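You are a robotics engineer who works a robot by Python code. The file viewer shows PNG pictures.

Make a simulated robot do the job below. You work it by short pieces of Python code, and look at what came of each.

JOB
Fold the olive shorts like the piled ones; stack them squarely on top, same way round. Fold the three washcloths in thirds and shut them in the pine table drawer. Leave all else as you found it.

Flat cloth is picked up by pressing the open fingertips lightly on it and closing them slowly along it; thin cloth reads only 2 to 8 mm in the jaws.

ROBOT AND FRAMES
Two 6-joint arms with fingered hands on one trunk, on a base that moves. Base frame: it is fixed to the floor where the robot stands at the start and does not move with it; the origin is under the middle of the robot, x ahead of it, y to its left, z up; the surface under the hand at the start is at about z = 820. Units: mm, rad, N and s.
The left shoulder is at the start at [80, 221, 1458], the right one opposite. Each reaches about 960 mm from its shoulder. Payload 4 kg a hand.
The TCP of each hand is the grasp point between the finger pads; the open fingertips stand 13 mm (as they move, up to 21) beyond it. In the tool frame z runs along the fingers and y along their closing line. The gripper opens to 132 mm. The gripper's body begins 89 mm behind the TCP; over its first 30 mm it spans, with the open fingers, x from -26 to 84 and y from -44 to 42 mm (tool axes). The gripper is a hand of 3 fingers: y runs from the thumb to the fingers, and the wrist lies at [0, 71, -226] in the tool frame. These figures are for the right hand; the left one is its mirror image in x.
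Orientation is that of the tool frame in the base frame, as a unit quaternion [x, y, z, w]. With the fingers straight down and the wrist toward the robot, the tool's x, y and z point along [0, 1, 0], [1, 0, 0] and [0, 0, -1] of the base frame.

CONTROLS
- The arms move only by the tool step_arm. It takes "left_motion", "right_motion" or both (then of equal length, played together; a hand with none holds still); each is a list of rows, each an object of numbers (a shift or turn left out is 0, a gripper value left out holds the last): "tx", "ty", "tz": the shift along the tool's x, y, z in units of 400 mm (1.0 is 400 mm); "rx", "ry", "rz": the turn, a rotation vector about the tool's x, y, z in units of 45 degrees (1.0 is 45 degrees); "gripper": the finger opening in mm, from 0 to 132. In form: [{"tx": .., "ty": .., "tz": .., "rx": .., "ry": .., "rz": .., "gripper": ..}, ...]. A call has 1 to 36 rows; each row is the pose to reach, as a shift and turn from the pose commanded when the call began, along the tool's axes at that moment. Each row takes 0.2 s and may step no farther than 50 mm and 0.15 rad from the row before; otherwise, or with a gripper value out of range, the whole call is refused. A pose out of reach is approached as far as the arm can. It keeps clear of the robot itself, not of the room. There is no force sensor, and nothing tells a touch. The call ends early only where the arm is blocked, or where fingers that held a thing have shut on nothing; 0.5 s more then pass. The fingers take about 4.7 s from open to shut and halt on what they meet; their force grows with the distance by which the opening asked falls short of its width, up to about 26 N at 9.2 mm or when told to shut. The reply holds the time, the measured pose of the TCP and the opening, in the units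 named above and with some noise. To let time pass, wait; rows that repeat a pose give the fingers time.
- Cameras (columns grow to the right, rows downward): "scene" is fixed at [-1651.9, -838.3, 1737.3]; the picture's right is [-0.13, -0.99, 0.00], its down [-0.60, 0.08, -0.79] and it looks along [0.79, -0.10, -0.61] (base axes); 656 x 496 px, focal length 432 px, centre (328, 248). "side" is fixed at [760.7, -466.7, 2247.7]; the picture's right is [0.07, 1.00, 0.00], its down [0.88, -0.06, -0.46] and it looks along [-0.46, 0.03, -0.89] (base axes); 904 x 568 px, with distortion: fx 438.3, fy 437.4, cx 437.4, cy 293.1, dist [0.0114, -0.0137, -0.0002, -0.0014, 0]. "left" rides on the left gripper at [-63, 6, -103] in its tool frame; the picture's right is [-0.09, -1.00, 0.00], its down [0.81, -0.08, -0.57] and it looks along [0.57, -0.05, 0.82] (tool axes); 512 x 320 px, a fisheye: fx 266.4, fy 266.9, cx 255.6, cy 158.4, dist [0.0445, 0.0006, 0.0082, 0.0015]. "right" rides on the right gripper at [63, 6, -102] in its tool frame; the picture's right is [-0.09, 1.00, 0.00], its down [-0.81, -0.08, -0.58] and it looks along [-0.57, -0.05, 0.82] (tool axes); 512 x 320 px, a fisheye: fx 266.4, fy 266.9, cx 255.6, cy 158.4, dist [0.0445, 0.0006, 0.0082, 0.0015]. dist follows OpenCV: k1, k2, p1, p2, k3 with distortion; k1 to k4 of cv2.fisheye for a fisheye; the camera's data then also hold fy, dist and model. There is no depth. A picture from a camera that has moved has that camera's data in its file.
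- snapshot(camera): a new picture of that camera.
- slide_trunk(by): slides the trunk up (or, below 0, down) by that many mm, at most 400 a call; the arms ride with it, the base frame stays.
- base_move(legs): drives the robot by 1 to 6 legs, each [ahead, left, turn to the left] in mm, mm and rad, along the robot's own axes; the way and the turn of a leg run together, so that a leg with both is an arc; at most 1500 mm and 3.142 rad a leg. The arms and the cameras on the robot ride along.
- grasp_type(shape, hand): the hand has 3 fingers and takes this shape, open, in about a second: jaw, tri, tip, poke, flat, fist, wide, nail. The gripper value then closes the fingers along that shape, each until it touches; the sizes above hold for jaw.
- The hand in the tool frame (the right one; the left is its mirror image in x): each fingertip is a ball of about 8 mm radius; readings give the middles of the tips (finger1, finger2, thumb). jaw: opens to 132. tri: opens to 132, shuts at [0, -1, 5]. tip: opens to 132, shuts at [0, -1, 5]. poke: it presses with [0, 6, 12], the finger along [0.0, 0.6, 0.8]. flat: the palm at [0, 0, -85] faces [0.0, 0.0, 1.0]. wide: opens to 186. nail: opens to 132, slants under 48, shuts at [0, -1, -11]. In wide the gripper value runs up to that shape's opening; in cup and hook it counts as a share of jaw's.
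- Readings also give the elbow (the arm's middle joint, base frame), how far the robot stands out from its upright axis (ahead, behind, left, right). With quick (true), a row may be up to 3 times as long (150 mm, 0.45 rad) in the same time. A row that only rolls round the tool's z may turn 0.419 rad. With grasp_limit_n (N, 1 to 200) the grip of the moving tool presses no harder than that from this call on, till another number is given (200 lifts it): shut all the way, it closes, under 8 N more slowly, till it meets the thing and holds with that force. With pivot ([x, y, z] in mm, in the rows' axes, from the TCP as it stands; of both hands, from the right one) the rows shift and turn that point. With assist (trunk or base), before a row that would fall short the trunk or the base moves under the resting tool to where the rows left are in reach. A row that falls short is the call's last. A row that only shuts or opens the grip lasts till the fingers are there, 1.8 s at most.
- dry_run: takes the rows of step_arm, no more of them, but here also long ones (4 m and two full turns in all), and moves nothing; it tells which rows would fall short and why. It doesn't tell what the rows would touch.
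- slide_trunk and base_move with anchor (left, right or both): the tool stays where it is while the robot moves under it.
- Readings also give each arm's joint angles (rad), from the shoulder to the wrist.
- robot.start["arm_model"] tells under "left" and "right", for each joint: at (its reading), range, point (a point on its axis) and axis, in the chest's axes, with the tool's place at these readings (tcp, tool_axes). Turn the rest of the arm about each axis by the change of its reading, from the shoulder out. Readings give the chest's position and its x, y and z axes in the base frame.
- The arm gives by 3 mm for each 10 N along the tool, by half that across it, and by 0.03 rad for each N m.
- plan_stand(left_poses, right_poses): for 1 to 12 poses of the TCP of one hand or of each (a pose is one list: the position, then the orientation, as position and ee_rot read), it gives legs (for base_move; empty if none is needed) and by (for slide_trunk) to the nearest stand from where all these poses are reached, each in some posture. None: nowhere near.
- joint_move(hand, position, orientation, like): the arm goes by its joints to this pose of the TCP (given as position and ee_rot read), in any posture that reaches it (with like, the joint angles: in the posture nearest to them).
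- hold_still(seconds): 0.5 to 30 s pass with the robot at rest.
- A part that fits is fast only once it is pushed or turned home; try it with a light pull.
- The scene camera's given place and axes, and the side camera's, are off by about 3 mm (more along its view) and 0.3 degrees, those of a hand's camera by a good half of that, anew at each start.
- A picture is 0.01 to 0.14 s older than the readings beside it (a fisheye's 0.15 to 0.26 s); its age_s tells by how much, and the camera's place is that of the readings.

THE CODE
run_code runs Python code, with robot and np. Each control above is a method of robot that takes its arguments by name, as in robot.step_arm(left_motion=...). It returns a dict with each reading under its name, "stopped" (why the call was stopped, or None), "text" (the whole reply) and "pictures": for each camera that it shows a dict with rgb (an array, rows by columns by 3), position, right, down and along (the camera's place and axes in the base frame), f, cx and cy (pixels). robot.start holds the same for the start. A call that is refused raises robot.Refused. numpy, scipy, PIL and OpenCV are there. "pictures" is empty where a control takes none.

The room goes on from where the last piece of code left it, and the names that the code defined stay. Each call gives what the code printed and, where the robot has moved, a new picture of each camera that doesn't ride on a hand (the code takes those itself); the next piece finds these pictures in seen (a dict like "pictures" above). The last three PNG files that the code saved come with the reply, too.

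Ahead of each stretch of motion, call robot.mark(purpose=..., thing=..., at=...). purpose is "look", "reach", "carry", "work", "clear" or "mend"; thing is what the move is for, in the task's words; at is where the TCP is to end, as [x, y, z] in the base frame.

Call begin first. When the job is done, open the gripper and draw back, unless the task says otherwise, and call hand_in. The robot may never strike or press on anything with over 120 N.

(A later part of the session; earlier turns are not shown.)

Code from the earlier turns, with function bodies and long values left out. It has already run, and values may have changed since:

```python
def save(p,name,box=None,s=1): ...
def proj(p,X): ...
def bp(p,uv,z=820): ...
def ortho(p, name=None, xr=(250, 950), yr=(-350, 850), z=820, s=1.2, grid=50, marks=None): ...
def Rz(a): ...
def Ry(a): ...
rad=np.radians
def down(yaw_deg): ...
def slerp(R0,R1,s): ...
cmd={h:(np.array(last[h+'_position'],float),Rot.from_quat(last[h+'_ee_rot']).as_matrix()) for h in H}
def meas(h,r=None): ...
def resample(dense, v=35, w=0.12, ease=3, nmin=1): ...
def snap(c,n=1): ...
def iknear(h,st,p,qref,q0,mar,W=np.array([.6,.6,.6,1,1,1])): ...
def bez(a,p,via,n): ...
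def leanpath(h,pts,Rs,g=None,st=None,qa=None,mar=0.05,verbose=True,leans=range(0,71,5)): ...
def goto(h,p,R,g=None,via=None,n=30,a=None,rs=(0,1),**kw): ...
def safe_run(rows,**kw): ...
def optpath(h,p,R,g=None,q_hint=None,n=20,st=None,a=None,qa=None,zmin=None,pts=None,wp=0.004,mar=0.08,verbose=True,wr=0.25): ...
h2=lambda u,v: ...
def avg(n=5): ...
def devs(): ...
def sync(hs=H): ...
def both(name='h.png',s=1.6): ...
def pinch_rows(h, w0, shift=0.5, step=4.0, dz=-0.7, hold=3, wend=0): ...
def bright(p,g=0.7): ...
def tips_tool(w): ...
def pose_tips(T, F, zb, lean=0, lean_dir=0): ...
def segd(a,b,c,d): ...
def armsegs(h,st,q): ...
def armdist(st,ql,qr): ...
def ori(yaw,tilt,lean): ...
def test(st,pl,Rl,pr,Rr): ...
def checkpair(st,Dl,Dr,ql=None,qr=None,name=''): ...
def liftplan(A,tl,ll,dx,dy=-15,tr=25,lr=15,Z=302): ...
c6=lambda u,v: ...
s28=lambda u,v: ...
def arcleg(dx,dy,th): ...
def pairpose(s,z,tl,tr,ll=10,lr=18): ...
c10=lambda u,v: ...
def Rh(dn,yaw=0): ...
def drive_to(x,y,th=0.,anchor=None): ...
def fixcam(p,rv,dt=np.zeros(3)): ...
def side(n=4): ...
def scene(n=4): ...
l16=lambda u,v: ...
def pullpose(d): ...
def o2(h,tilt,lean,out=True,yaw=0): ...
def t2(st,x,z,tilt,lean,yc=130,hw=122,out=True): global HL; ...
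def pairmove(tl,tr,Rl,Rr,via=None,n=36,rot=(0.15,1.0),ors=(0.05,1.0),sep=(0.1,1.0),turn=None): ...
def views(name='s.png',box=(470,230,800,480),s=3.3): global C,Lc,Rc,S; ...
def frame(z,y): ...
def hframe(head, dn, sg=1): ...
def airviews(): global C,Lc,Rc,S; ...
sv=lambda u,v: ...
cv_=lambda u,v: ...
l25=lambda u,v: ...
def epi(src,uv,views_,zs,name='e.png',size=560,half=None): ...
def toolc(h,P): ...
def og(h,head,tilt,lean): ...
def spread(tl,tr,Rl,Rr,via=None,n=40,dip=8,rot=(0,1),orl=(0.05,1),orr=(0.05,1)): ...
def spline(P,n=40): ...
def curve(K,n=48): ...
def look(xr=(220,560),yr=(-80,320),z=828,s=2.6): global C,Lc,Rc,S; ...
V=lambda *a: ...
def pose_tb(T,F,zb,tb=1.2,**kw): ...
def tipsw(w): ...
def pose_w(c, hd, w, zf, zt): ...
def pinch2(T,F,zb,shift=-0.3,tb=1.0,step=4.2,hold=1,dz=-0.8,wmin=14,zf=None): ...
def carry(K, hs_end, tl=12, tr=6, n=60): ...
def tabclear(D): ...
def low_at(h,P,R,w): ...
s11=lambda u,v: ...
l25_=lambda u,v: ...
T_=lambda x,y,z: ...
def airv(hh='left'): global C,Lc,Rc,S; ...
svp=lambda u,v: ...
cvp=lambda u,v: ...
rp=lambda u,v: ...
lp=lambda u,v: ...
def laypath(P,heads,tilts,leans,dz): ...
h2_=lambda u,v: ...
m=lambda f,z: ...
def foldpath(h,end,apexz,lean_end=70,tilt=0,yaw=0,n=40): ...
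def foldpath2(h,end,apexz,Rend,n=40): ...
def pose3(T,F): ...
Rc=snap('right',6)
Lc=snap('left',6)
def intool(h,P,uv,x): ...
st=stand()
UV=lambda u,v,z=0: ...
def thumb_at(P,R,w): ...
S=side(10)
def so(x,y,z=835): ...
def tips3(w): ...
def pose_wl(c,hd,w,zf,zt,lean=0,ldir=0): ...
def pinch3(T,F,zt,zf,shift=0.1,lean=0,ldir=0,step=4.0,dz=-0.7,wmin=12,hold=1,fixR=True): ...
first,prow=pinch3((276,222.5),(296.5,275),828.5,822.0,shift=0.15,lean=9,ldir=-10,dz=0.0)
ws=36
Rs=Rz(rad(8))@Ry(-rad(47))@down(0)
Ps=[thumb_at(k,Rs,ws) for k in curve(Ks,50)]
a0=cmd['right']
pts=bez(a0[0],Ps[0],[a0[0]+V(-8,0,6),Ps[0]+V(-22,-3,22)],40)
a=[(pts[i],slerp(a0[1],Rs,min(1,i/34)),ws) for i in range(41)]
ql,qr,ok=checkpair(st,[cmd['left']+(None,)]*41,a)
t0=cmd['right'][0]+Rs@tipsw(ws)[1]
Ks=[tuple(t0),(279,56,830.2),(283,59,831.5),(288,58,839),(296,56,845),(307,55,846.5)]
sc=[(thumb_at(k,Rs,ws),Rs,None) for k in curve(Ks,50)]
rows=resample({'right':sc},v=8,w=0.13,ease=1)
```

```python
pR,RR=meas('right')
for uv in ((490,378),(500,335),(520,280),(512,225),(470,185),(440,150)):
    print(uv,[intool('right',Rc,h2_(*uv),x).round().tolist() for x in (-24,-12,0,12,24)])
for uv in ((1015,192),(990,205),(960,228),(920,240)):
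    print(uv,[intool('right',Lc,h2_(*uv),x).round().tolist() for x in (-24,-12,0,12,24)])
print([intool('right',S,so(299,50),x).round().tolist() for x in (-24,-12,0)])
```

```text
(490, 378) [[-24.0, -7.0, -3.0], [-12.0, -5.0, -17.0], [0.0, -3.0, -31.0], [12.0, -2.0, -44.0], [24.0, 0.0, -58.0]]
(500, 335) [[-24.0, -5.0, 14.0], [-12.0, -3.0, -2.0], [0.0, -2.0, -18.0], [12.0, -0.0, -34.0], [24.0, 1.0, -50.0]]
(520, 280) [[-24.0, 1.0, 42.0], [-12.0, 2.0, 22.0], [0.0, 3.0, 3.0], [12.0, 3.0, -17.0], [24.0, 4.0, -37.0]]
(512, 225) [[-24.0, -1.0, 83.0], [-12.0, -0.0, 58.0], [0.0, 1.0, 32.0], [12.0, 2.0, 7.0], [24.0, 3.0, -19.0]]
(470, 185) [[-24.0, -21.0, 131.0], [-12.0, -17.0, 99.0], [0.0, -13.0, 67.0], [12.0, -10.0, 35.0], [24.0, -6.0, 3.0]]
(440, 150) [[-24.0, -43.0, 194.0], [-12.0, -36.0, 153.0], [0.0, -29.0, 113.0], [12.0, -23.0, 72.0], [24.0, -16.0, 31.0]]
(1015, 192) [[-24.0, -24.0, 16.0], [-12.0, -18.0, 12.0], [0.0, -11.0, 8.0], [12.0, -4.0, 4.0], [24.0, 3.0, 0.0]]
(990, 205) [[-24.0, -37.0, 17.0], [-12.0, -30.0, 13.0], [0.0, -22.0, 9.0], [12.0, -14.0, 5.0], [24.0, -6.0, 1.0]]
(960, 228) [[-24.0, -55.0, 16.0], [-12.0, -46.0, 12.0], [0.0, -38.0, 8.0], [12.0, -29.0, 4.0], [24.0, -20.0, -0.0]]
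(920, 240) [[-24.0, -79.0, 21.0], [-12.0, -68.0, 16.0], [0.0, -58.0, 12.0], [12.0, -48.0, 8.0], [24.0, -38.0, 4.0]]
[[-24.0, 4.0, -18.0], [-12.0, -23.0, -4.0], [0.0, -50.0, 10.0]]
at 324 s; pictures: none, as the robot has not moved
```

```python
t0=cmd['right'][0]+Rs@tipsw(ws)[1]
rows=[]
for w_,s_ in ((31,0.15),(26,0.35),(21,0.55),(16,0.75),(11,0.9),(6,1),(0,1),(0,1)):
    we=max(w_+3,8); rows.append((thumb_at(t0+V(6,0,0.5)*s_,Rs,we),Rs,w_))
print(rows[-1][0])
if safe_run({'right':rows}): look((200,420),(-60,340),835,2.6)
```

```text
[320.98  56.12 856.58]
t 326.3 stopped: None stand [-184.4  203.    -0.  1463.2]
  left [276.3 215.2 855.5] dev [ 0.3  1.2 -0.5] ang 0.004 w 10.4 q [-0.33 -0.04  1.68  0.71 -1.26  1.77] tips [[-12.4, 7.0, 2.9], [11.1, 9.3, 2.7], [0.0, -6.6, 0.0]]
  right [321.   56.4 856.5] dev [ 0.02  0.28 -0.08] ang 0.002 w 7.0 q [-0.19 -0.17  1.78 -0.01 -1.49  0.05] tips [[12.2, 5.8, 3.5], [-11.8, 6.8, 2.9], [-0.8, -4.2, 0.2]]
at 326 s; pictures: scene, side, o.png, l.png, r.png
```

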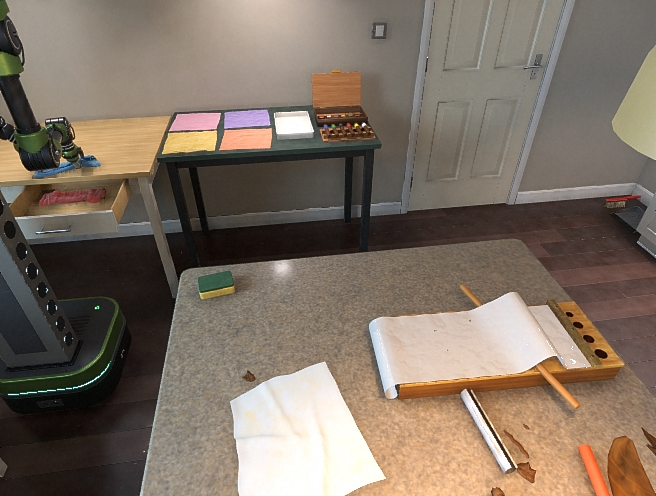

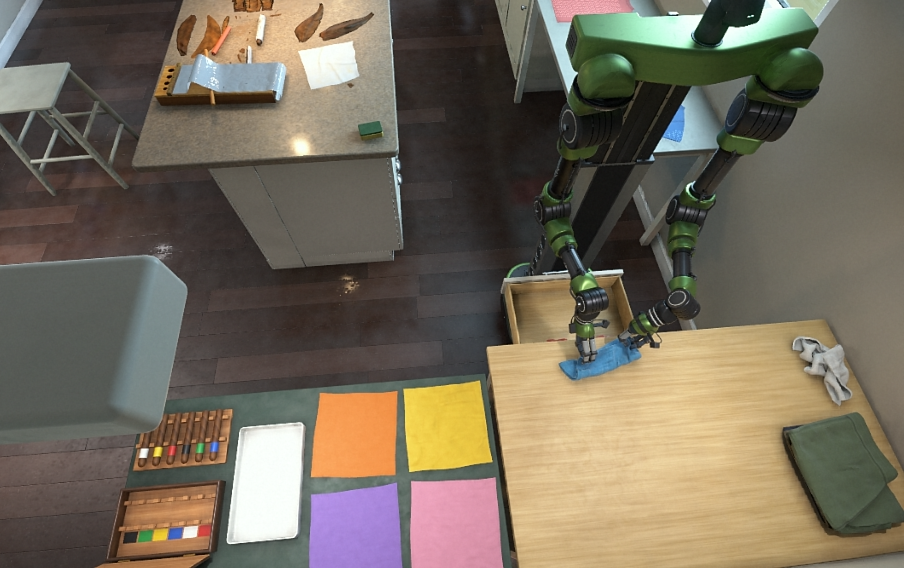

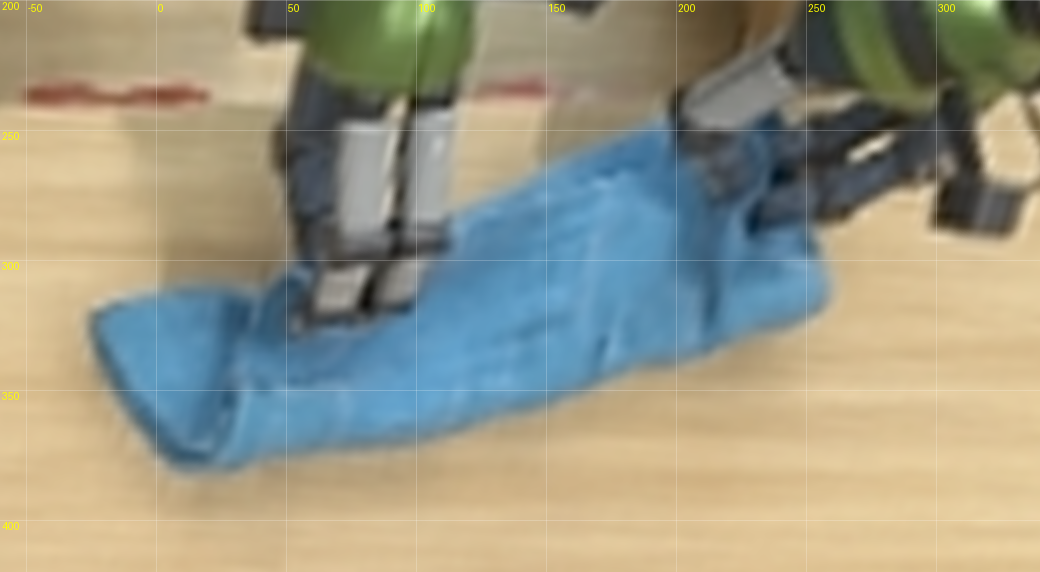

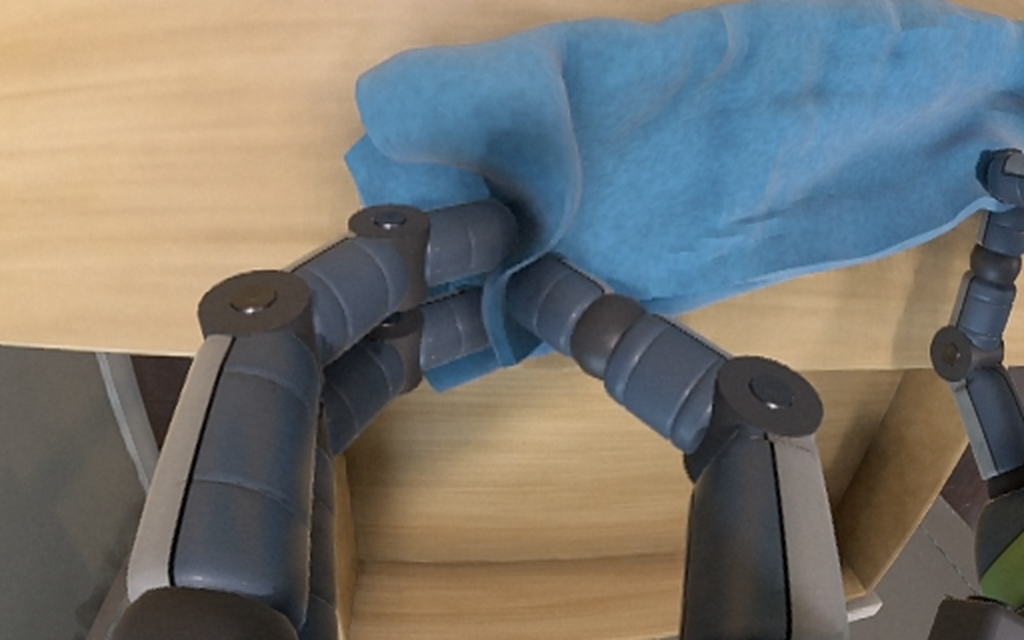

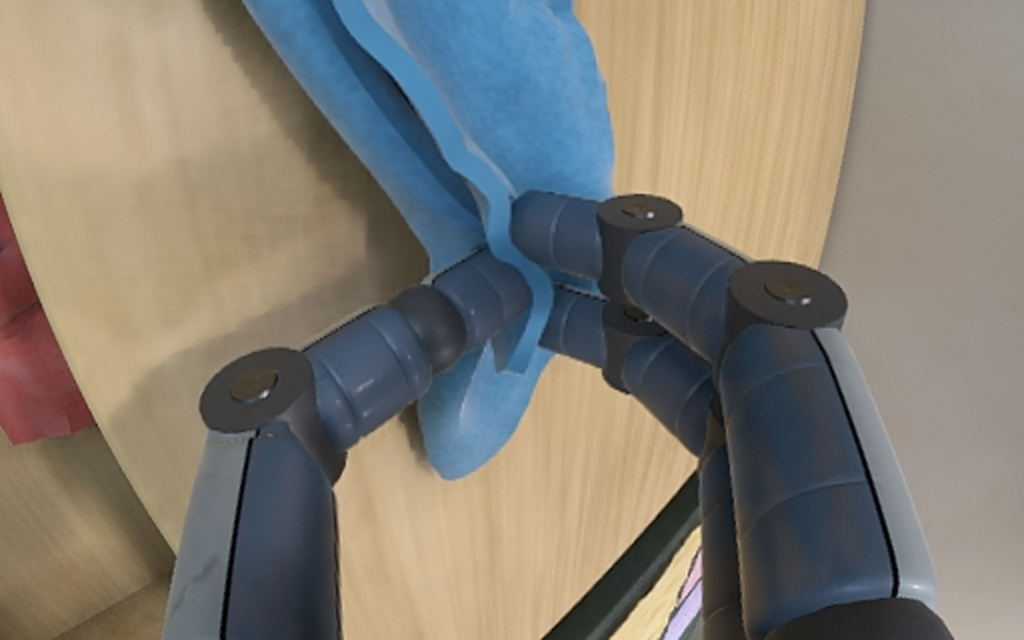

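```python
u2=V(0.94,0.34,0); v2=V(-0.34,0.94,0); F1=V(279,104,0)   # middle of the first fold
def AB(a,b,z): return F1+u2*a+v2*b+V(0,0,z)
pl0,Rl0=cmd['left']; pr0,Rr0=cmd['right']
print([((p_-F1)@u2,(p_-F1)@v2) for p_ in (pl0,pr0)])
Rl_up=Rz(rad(20))@Ry(rad(14))@Rl0; Rr_up=Rz(rad(20))@Ry(-rad(22))@down(0)
Kl=[tuple(pl0),tuple(AB(55,94,876)),tuple(AB(88,86,890))]; Kr=[tuple(pr0),tuple(AB(50,-95,881)),tuple(AB(88,-112,896))]
Dl=[(V(*k),slerp(Rl0,Rl_up,i/30),None) for i,k in enumerate(curve(Kl,30))]
Dr=[(V(*k),slerp(Rr0,Rr_up,i/30),None) for i,k in enumerate(curve(Kr,30))]
print([np.linalg.norm(a[0]-b[0]).round() for a,b in zip(Dl[::5],Dr[::5])])
ql,qr,ok=checkpair(st,Dl,Dr)
robot.mark(purpose='mend',thing='blue washcloth: second fold',at=[float(x) for x in Dr[-1][0]])
rows=resample({'left':Dl,'right':Dr},v=14,w=0.1,ease=2); print(len(rows['left']))
if ok and safe_run(rows): look((200,460),(-60,340),835,2.6)
```

```text
[(np.float64(34.580000000000005), np.float64(104.41999999999999)), (np.float64(23.18103747737391), np.float64(-59.27866404474902))]
[np.float64(164.0), np.float64(174.0), np.float64(182.0), np.float64(189.0), np.float64(194.0), np.float64(196.0), np.float64(198.0)]
 errL 0.000 errR 0.045 marL [1.53 1.09 0.86 2.16 0.7  0.79] marR [1.68 0.97 0.77 2.77 0.   2.71] dist 163
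8
at 326 s; pictures: none, as the robot has not moved
```

```python
Rr_up=Rz(rad(18))@Ry(-rad(36))@down(0)
Dr=[(V(*k),slerp(Rr0,Rr_up,i/30),None) for i,k in enumerate(curve(Kr,30))]
ql,qr,ok=checkpair(st,Dl,Dr)
rows=resample({'left':Dl,'right':Dr},v=14,w=0.1,ease=2); print(len(rows['left']))
if ok and safe_run(rows): look((200,460),(-60,340),835,2.6)
```

```text
errL 0.000 errR 0.000 marL [1.53 1.09 0.86 2.16 0.7  0.79] marR [1.68 0.97 0.77 2.84 0.18 2.74] dist 163
8
t 328.6 stopped: None stand [-184.4  203.    -0.  1463.2]
  left [332.6 215.9 889.5] dev [ 0.12  1.14 -0.5 ] ang 0.005 w 10.4 q [-0.27  0.15  1.56  0.67 -1.3   2.2 ] tips [[-12.4, 7.0, 2.9], [11.1, 9.3, 2.7], [0.0, -6.6, 0.0]]
  right [399.5  28.7 896.5] dev [-0.3   0.06  0.5 ] ang 0.001 w 6.7 q [-0.06  0.14  1.61 -0.02 -1.82 -0.26] tips [[12.2, 5.8, 3.5], [-11.8, 6.8, 2.9], [-0.8, -4.2, 0.2]]
at 329 s; pictures: scene, side, o.png, l.png, r.png
```

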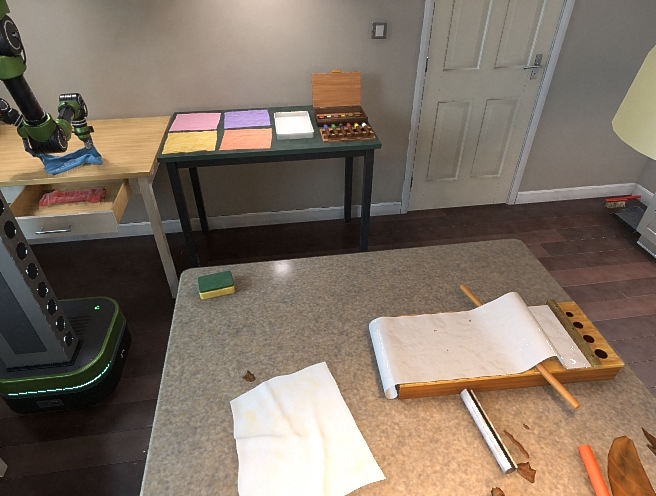

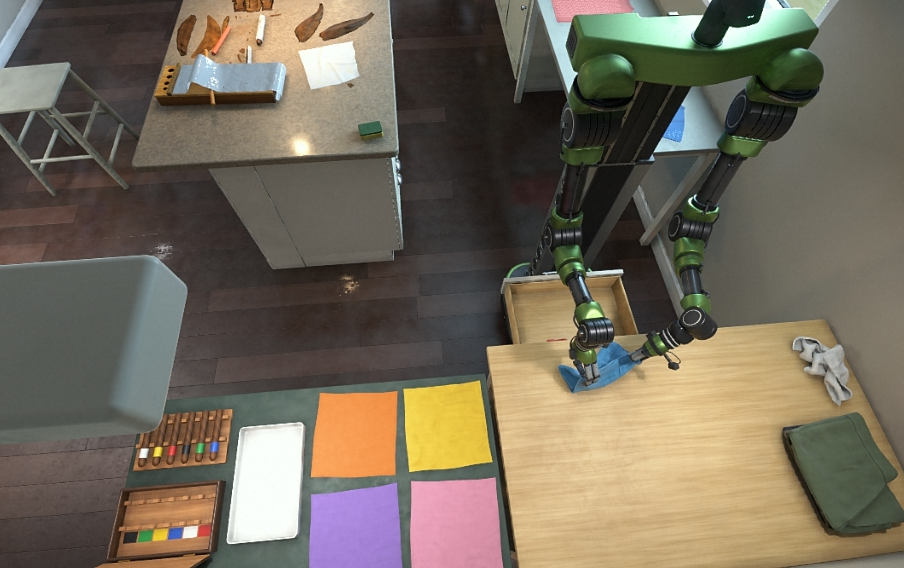

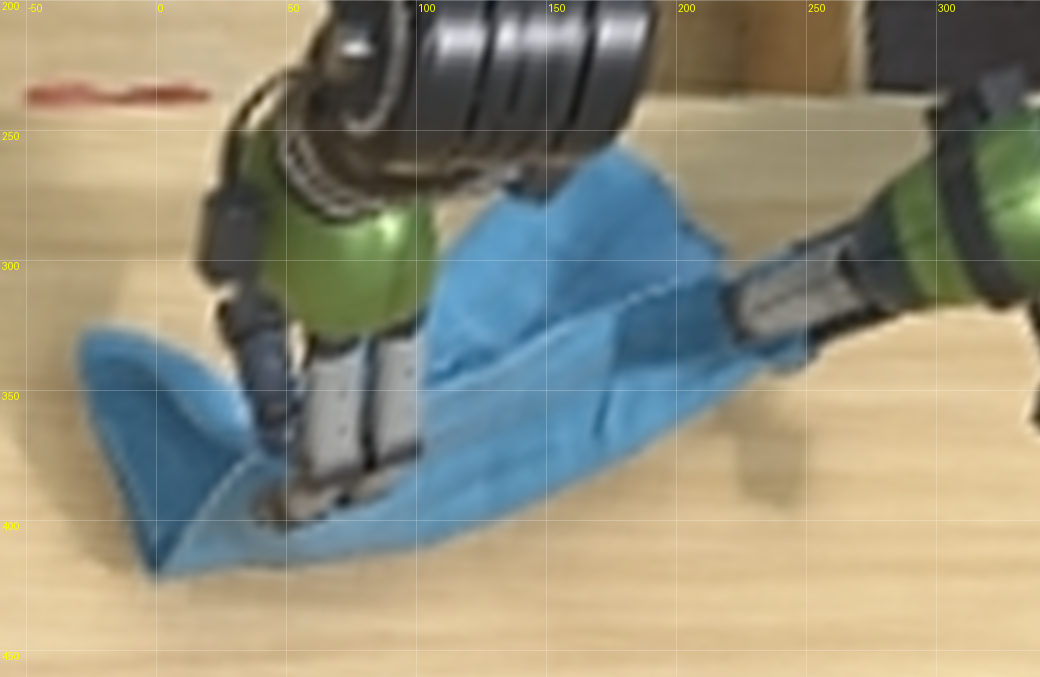

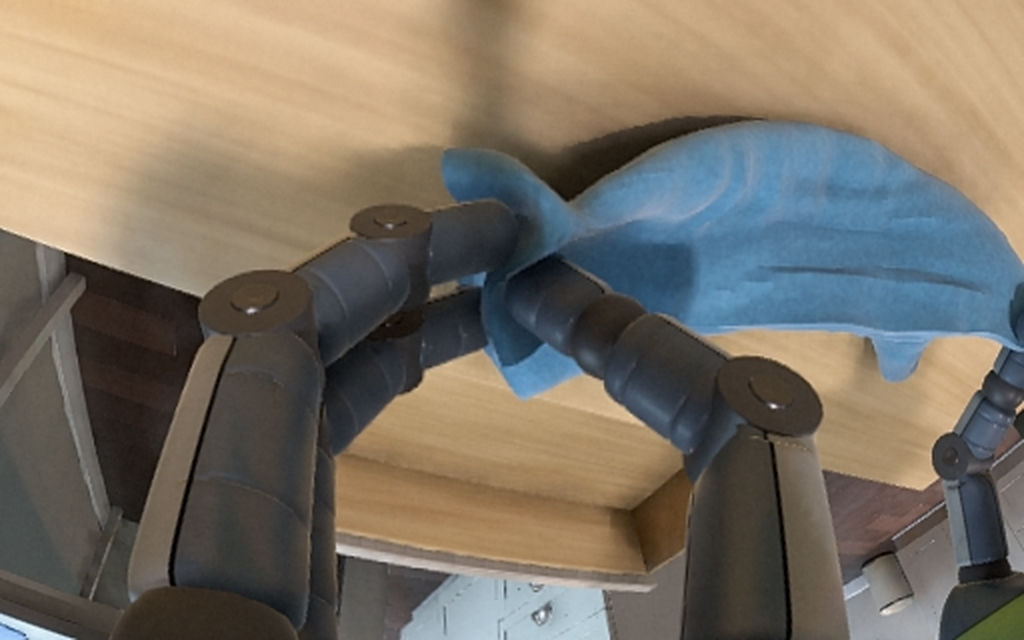

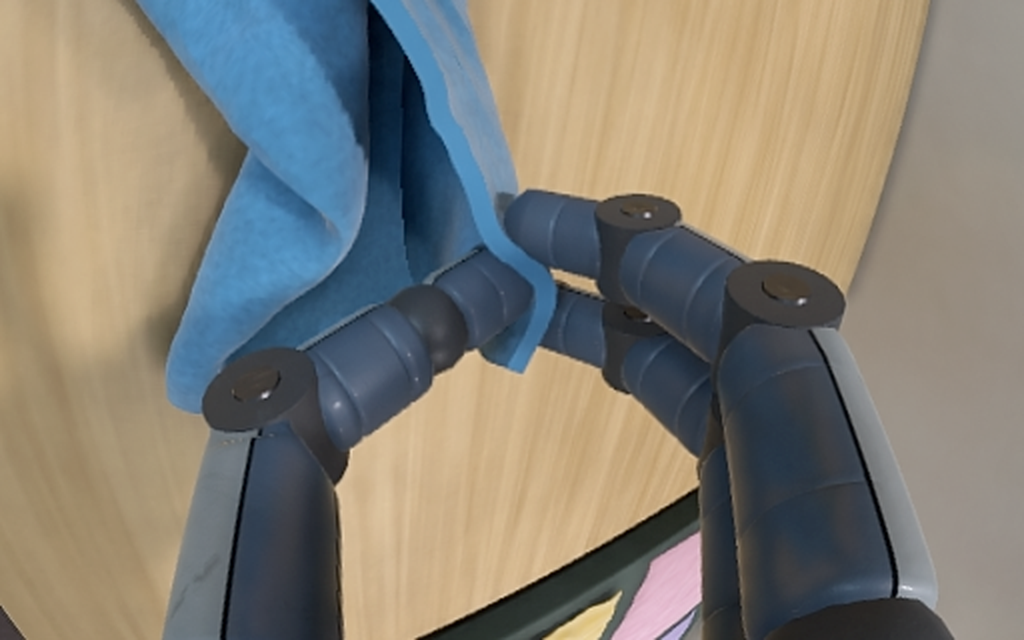

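```python
C=scene(10); q=proj(C,[V(330,110,850)])[0]; save(bright(C,.8),'c.png',(int(q[0])-45,int(q[1])-35,int(q[0])+45,int(q[1])+25),11)
S=side(10); ortho(bright(S,.85),'o.png',(230,450),(-60,280),z=828,s=3)
save(bright(Lc,.8),'l.png',(190,40,512,220),3.2)
```

```text
at 329 s; pictures: c.png, o.png, l.png
```

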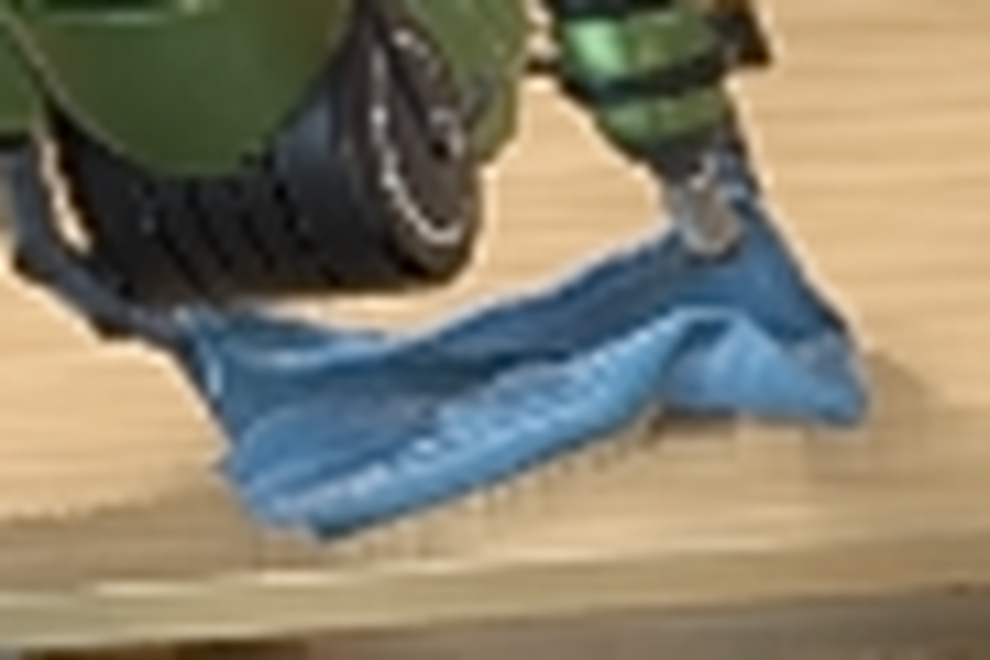

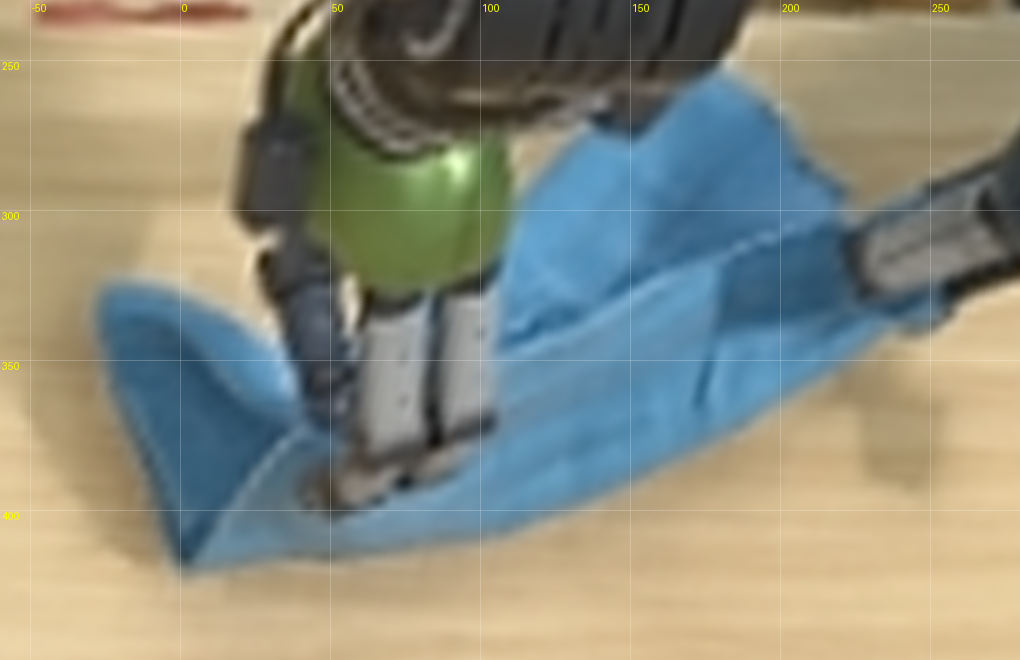

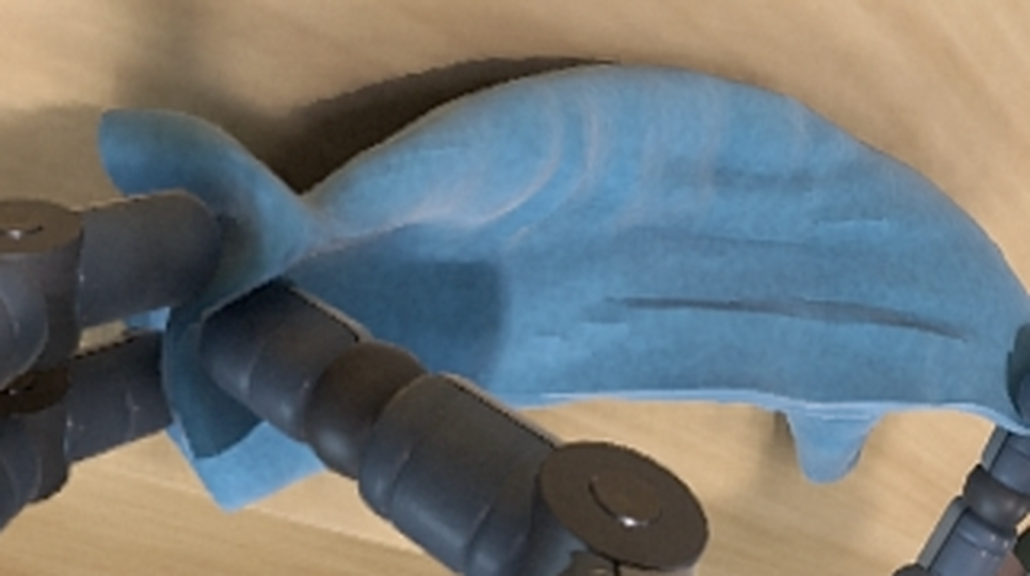

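```python
pl0,Rl0=cmd['left']; pr0,Rr0=cmd['right']
Rl_f=Rz(rad(-4))@Ry(rad(6))@Rl0; Rr_f=Rz(rad(16))@Ry(-rad(42))@down(0)
Kl=[tuple(pl0),tuple(AB(150,84,892)),tuple(AB(212,76,888))]; Kr=[tuple(pr0),tuple(AB(150,-117,897)),tuple(AB(212,-126,892))]
Dl=[(V(*k),slerp(Rl0,Rl_f,i/30),None) for i,k in enumerate(curve(Kl,30))]
Dr=[(V(*k),slerp(Rr0,Rr_f,i/30),None) for i,k in enumerate(curve(Kr,30))]
print(Dl[-1][0],Dr[-1][0],[np.linalg.norm(a[0]-b[0]).round() for a,b in zip(Dl[::5],Dr[::5])])
ql,qr,ok=checkpair(st,Dl,Dr)
rows=resample({'left':Dl,'right':Dr},v=18,w=0.1,ease=2); print(len(rows['left']))
robot.mark(purpose='mend',thing='blue washcloth: kinked first fold',at=[float(x) for x in Dr[-1][0]])
def cview(P=(330,110,850),hw=45,s=11):
    global C
    C=scene(8); q=proj(C,[V(*P)])[0]; save(bright(C,.8),'c.png',(int(q[0])-hw,int(q[1])-int(hw*.7),int(q[0])+hw,int(q[1])+int(hw*.6)),s)
if ok and safe_run(rows): look((230,560),(-60,340),828,2.6); save(np.hstack([bright(Lc,.85)['rgb'],bright(Rc,.85)['rgb']]),'l.png',None,1.5); cview((400,110,850))
```

```text
[452.44 247.52 888.  ] [521.12  57.64 892.  ] [np.float64(198.0), np.float64(199.0), np.float64(200.0), np.float64(201.0), np.float64(201.0), np.float64(202.0), np.float64(202.0)]
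 errL 0.000 errR 0.000 marL [1.59 1.29 0.9  2.11 0.64 0.79] marR [1.77 1.28 0.94 2.84 0.18 2.74] dist 198
8
t 330.8 stopped: None stand [-184.4  203.    -0.  1463.2]
  left [453.3 248.3 887.4] dev [ 0.86  0.78 -0.6 ] ang 0.005 w 10.4 q [-0.15  0.59  0.91  0.75 -1.34  1.98] tips [[-12.4, 7.0, 2.9], [11.1, 9.3, 2.7], [0.0, -6.6, 0.0]]
  right [520.7  58.7 891.6] dev [-0.42  1.06 -0.4 ] ang 0.003 w 6.7 q [-0.1   0.42  1.18  0.   -1.56 -0.18] tips [[12.2, 5.8, 3.5], [-11.8, 6.8, 2.9], [-0.8, -4.2, 0.2]]
at 331 s; pictures: scene, side, r.png, l.png, c.png
```

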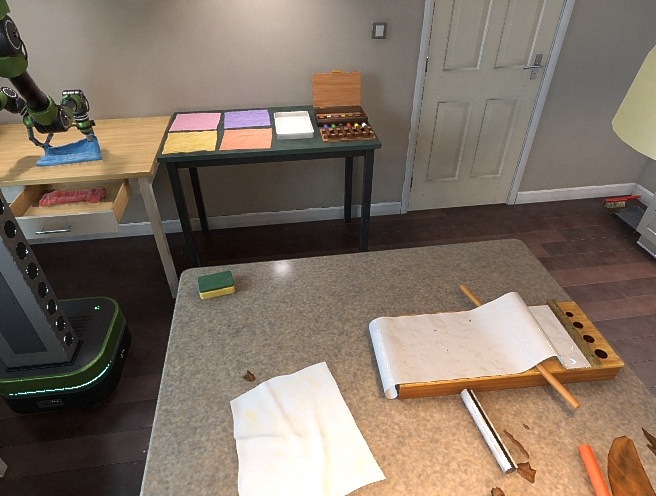

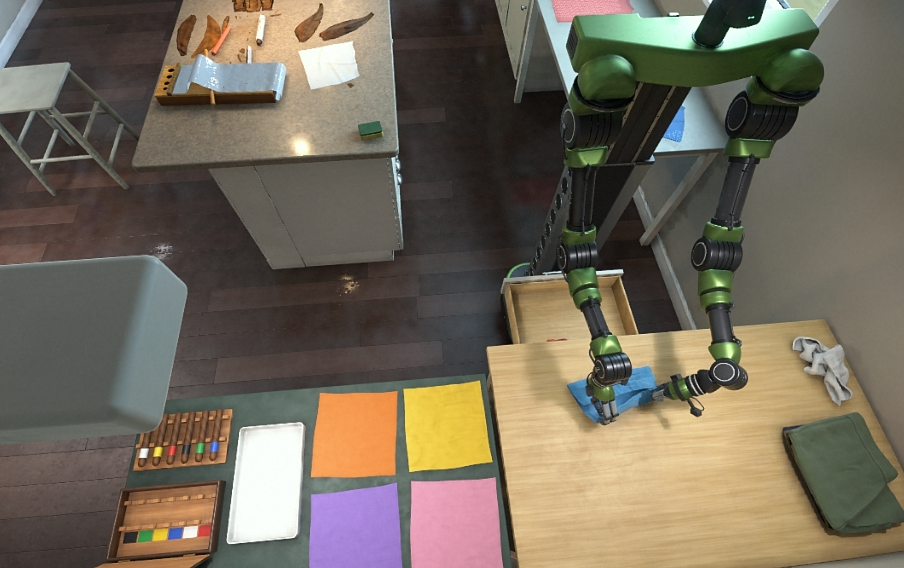

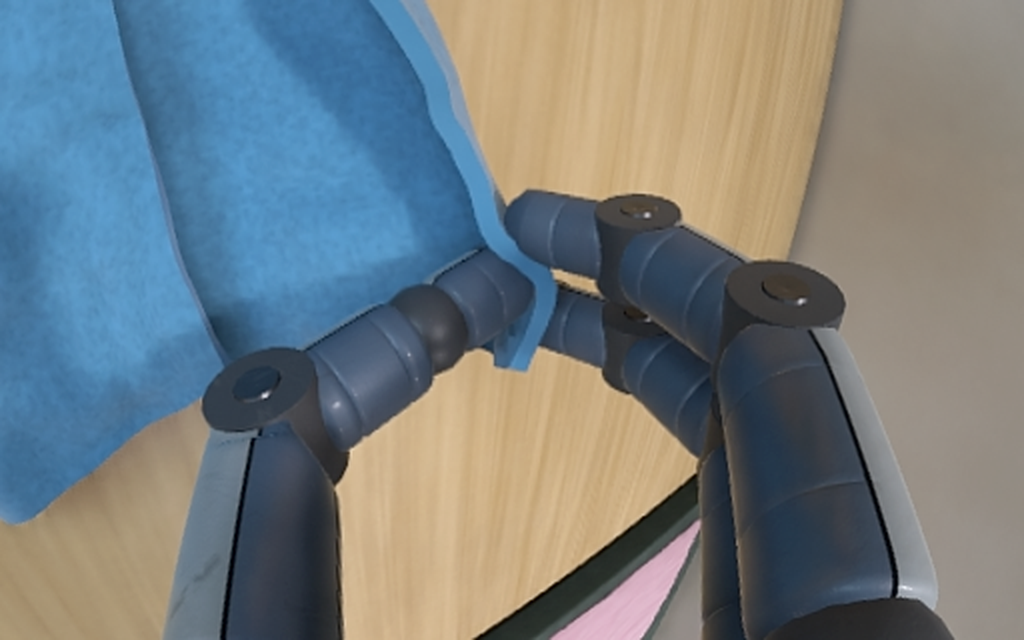

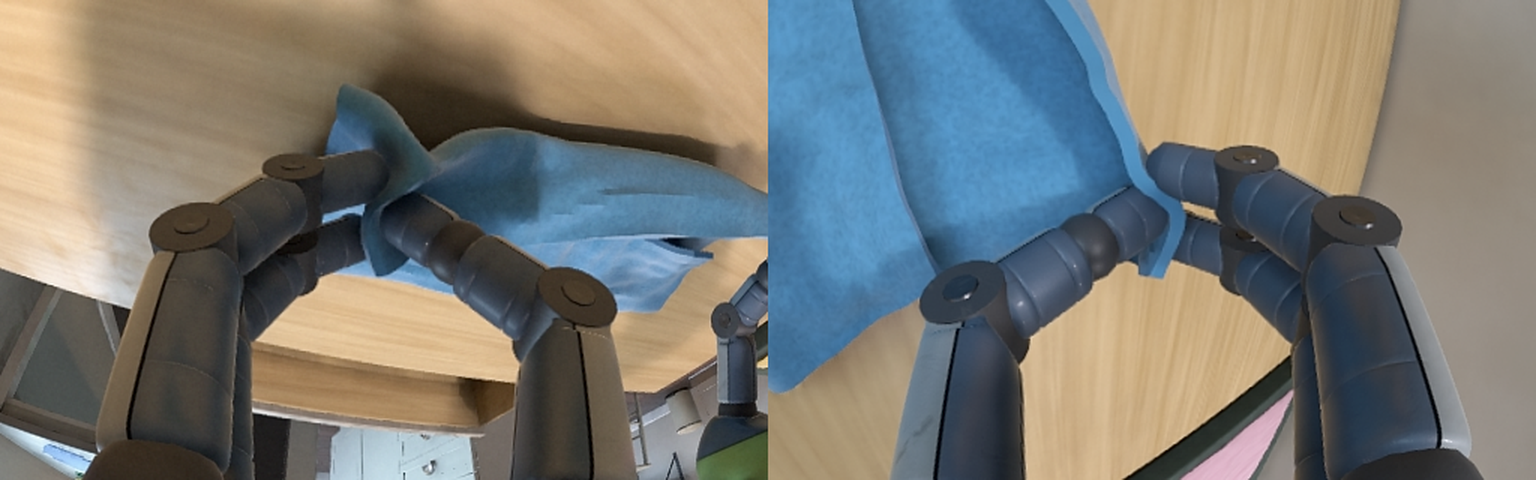

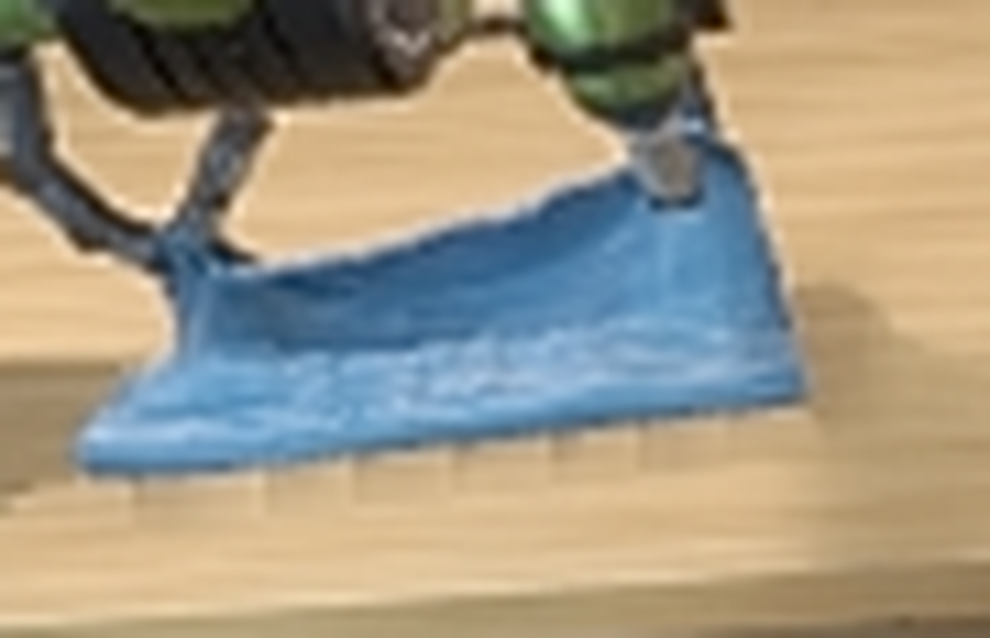

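```python
S=side(10); ortho(bright(S,.85),'o.png',(290,560),(-50,330),z=828,s=2.8)
q=proj(C,[V(400,110,850)])[0]; x0,y0=int(q[0])-45,int(q[1])-31
cc=lambda u,v:(x0+u/11-.5,y0+v/11-.5)
print('scene f1 L',bp(C,cc(78,455),828).round(),'f1 R',bp(C,cc(805,385),828).round())
for nm,uv in (('f1 R',(15,522)),('side',(200,400)),('inner hem',(220,360)),('inner hem',(160,190)),('inner hem',(112,0))):
    print(nm,[bp(Rc,h2_(*uv),z).round().tolist() for z in (828,836,844)])
h15=lambda u,v:(u/1.5-.17,v/1.5-.17)
for nm,uv in (('inner R corner',(712,256)),('f1 R',(660,310)),('f1',(440,288)),('f1',(345,272))):
    print(nm,[bp(Lc,h15(*uv),z).round().tolist() for z in (828,836,844)])
```

```text
scene f1 L [370. 282. 828.] f1 R [400.  -7. 828.]
f1 R [[394.0, -14.0, 828.0], [396.0, -7.0, 836.0], [399.0, -1.0, 844.0]]
side [[460.0, 10.0, 828.0], [459.0, 15.0, 836.0], [458.0, 20.0, 844.0]]
inner hem [[468.0, 22.0, 828.0], [467.0, 26.0, 836.0], [465.0, 31.0, 844.0]]
inner hem [[457.0, 74.0, 828.0], [456.0, 75.0, 836.0], [455.0, 77.0, 844.0]]
inner hem [[446.0, 120.0, 828.0], [446.0, 119.0, 836.0], [446.0, 118.0, 844.0]]
inner R corner [[460.0, -10.0, 828.0], [464.0, 6.0, 836.0], [468.0, 22.0, 844.0]]
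f1 R [[395.0, -26.0, 828.0], [402.0, -9.0, 836.0], [409.0, 7.0, 844.0]]
f1 [[360.0, 169.0, 828.0], [369.0, 175.0, 836.0], [378.0, 181.0, 844.0]]
f1 [[353.0, 229.0, 828.0], [362.0, 232.0, 836.0], [372.0, 235.0, 844.0]]
at 331 s; pictures: o.png
```

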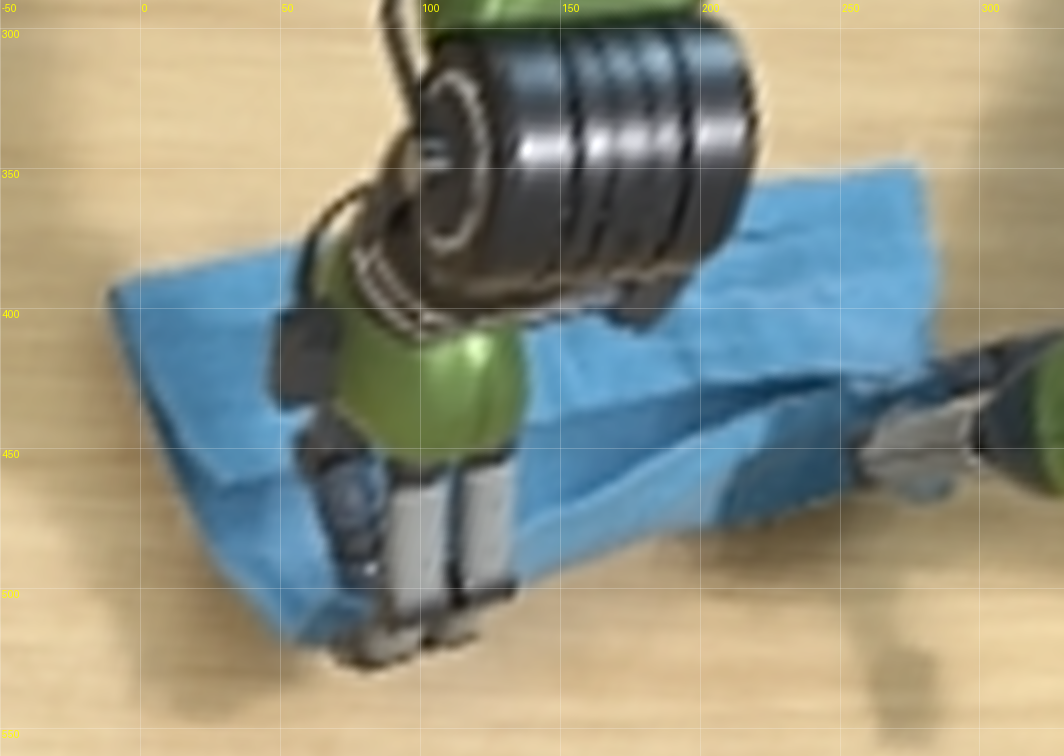

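```python
u2=V(0.989,0.149,0); v2=V(-0.149,0.989,0); F1=V(371.5,131.5,0)
pl0,Rl0=cmd['left']; pr0,Rr0=cmd['right']
print([np.round(((p_-F1)@u2,(p_-F1)@v2)) for p_ in (pl0,pr0)])
Rl_e=Rz(rad(31))@prow[-1][1]; Rr_e=Rz(rad(8.6))@Ry(-rad(55))@down(0)
Kl=[tuple(pl0),tuple(AB(72,94,886)),tuple(AB(44,87,870)),tuple(AB(23,85,851))]; Kr=[tuple(pr0),tuple(AB(82,-108,892)),tuple(AB(42,-115,874)),tuple(AB(14,-117,854))]
Dl=[(V(*k),slerp(Rl0,Rl_e,i/36),None) for i,k in enumerate(curve(Kl,36))]
Dr=[(V(*k),slerp(Rr0,Rr_e,i/36),None) for i,k in enumerate(curve(Kr,36))]
print(Dl[-1][0],Dr[-1][0],[np.linalg.norm(a[0]-b[0]).round() for a,b in zip(Dl[::6],Dr[::6])])
ql,qr,ok=checkpair(st,Dl,Dr)
rows=resample({'left':Dl,'right':Dr},v=15,w=0.1,ease=2); print(len(rows['left']))
robot.mark(purpose='work',thing='blue washcloth: second fold',at=[float(x) for x in Dr[-1][0]])
def look3(xr=(290,560),yr=(-50,330),P=(400,110,850),z=828):
    global S,Lc,Rc
    S=side(6); Lc=snap('left',3); Rc=snap('right',3)
    ortho(bright(S,.85),'o.png',xr,yr,z=z,s=min(3,1050/(yr[1]-yr[0]))); save(np.hstack([bright(Lc,.85)['rgb'],bright(Rc,.85)['rgb']]),'l.png',None,1.5); cview(P)
if ok and safe_run(rows): look3()
```

```text
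[array([ 97., 103.]), array([137., -95.])]
[381.58 218.99 851.  ] [402.78  17.87 854.  ] [np.float64(202.0), np.float64(202.0), np.float64(202.0), np.float64(202.0), np.float64(202.0), np.float64(202.0), np.float64(202.0)]
 errL 0.000 errR 0.000 marL [1.6  1.33 0.9  2.11 0.66 1.01] marR [1.77 1.1  0.97 2.83 0.43 2.82] dist 202
11
t 333.7 stopped: None stand [-184.4  203.    -0.  1463.2]
  left [382.5 219.7 850.2] dev [ 0.92  0.71 -0.8 ] ang 0.001 w 10.1 q [-0.27  0.2   1.38  0.69 -1.16  1.81] tips [[-12.4, 7.0, 2.9], [11.9, 7.5, 3.1], [0.0, -6.6, 0.0]]
  right [403.3  18.3 853.7] dev [ 0.52  0.43 -0.3 ] ang 0.004 w 5.0 q [-0.04 -0.04  1.59  0.03 -1.29 -0.12] tips [[12.2, 5.8, 3.5], [-11.8, 6.8, 2.9], [0.5, -4.0, 1.3]]
at 334 s; pictures: scene, side, o.png, l.png, c.png
```

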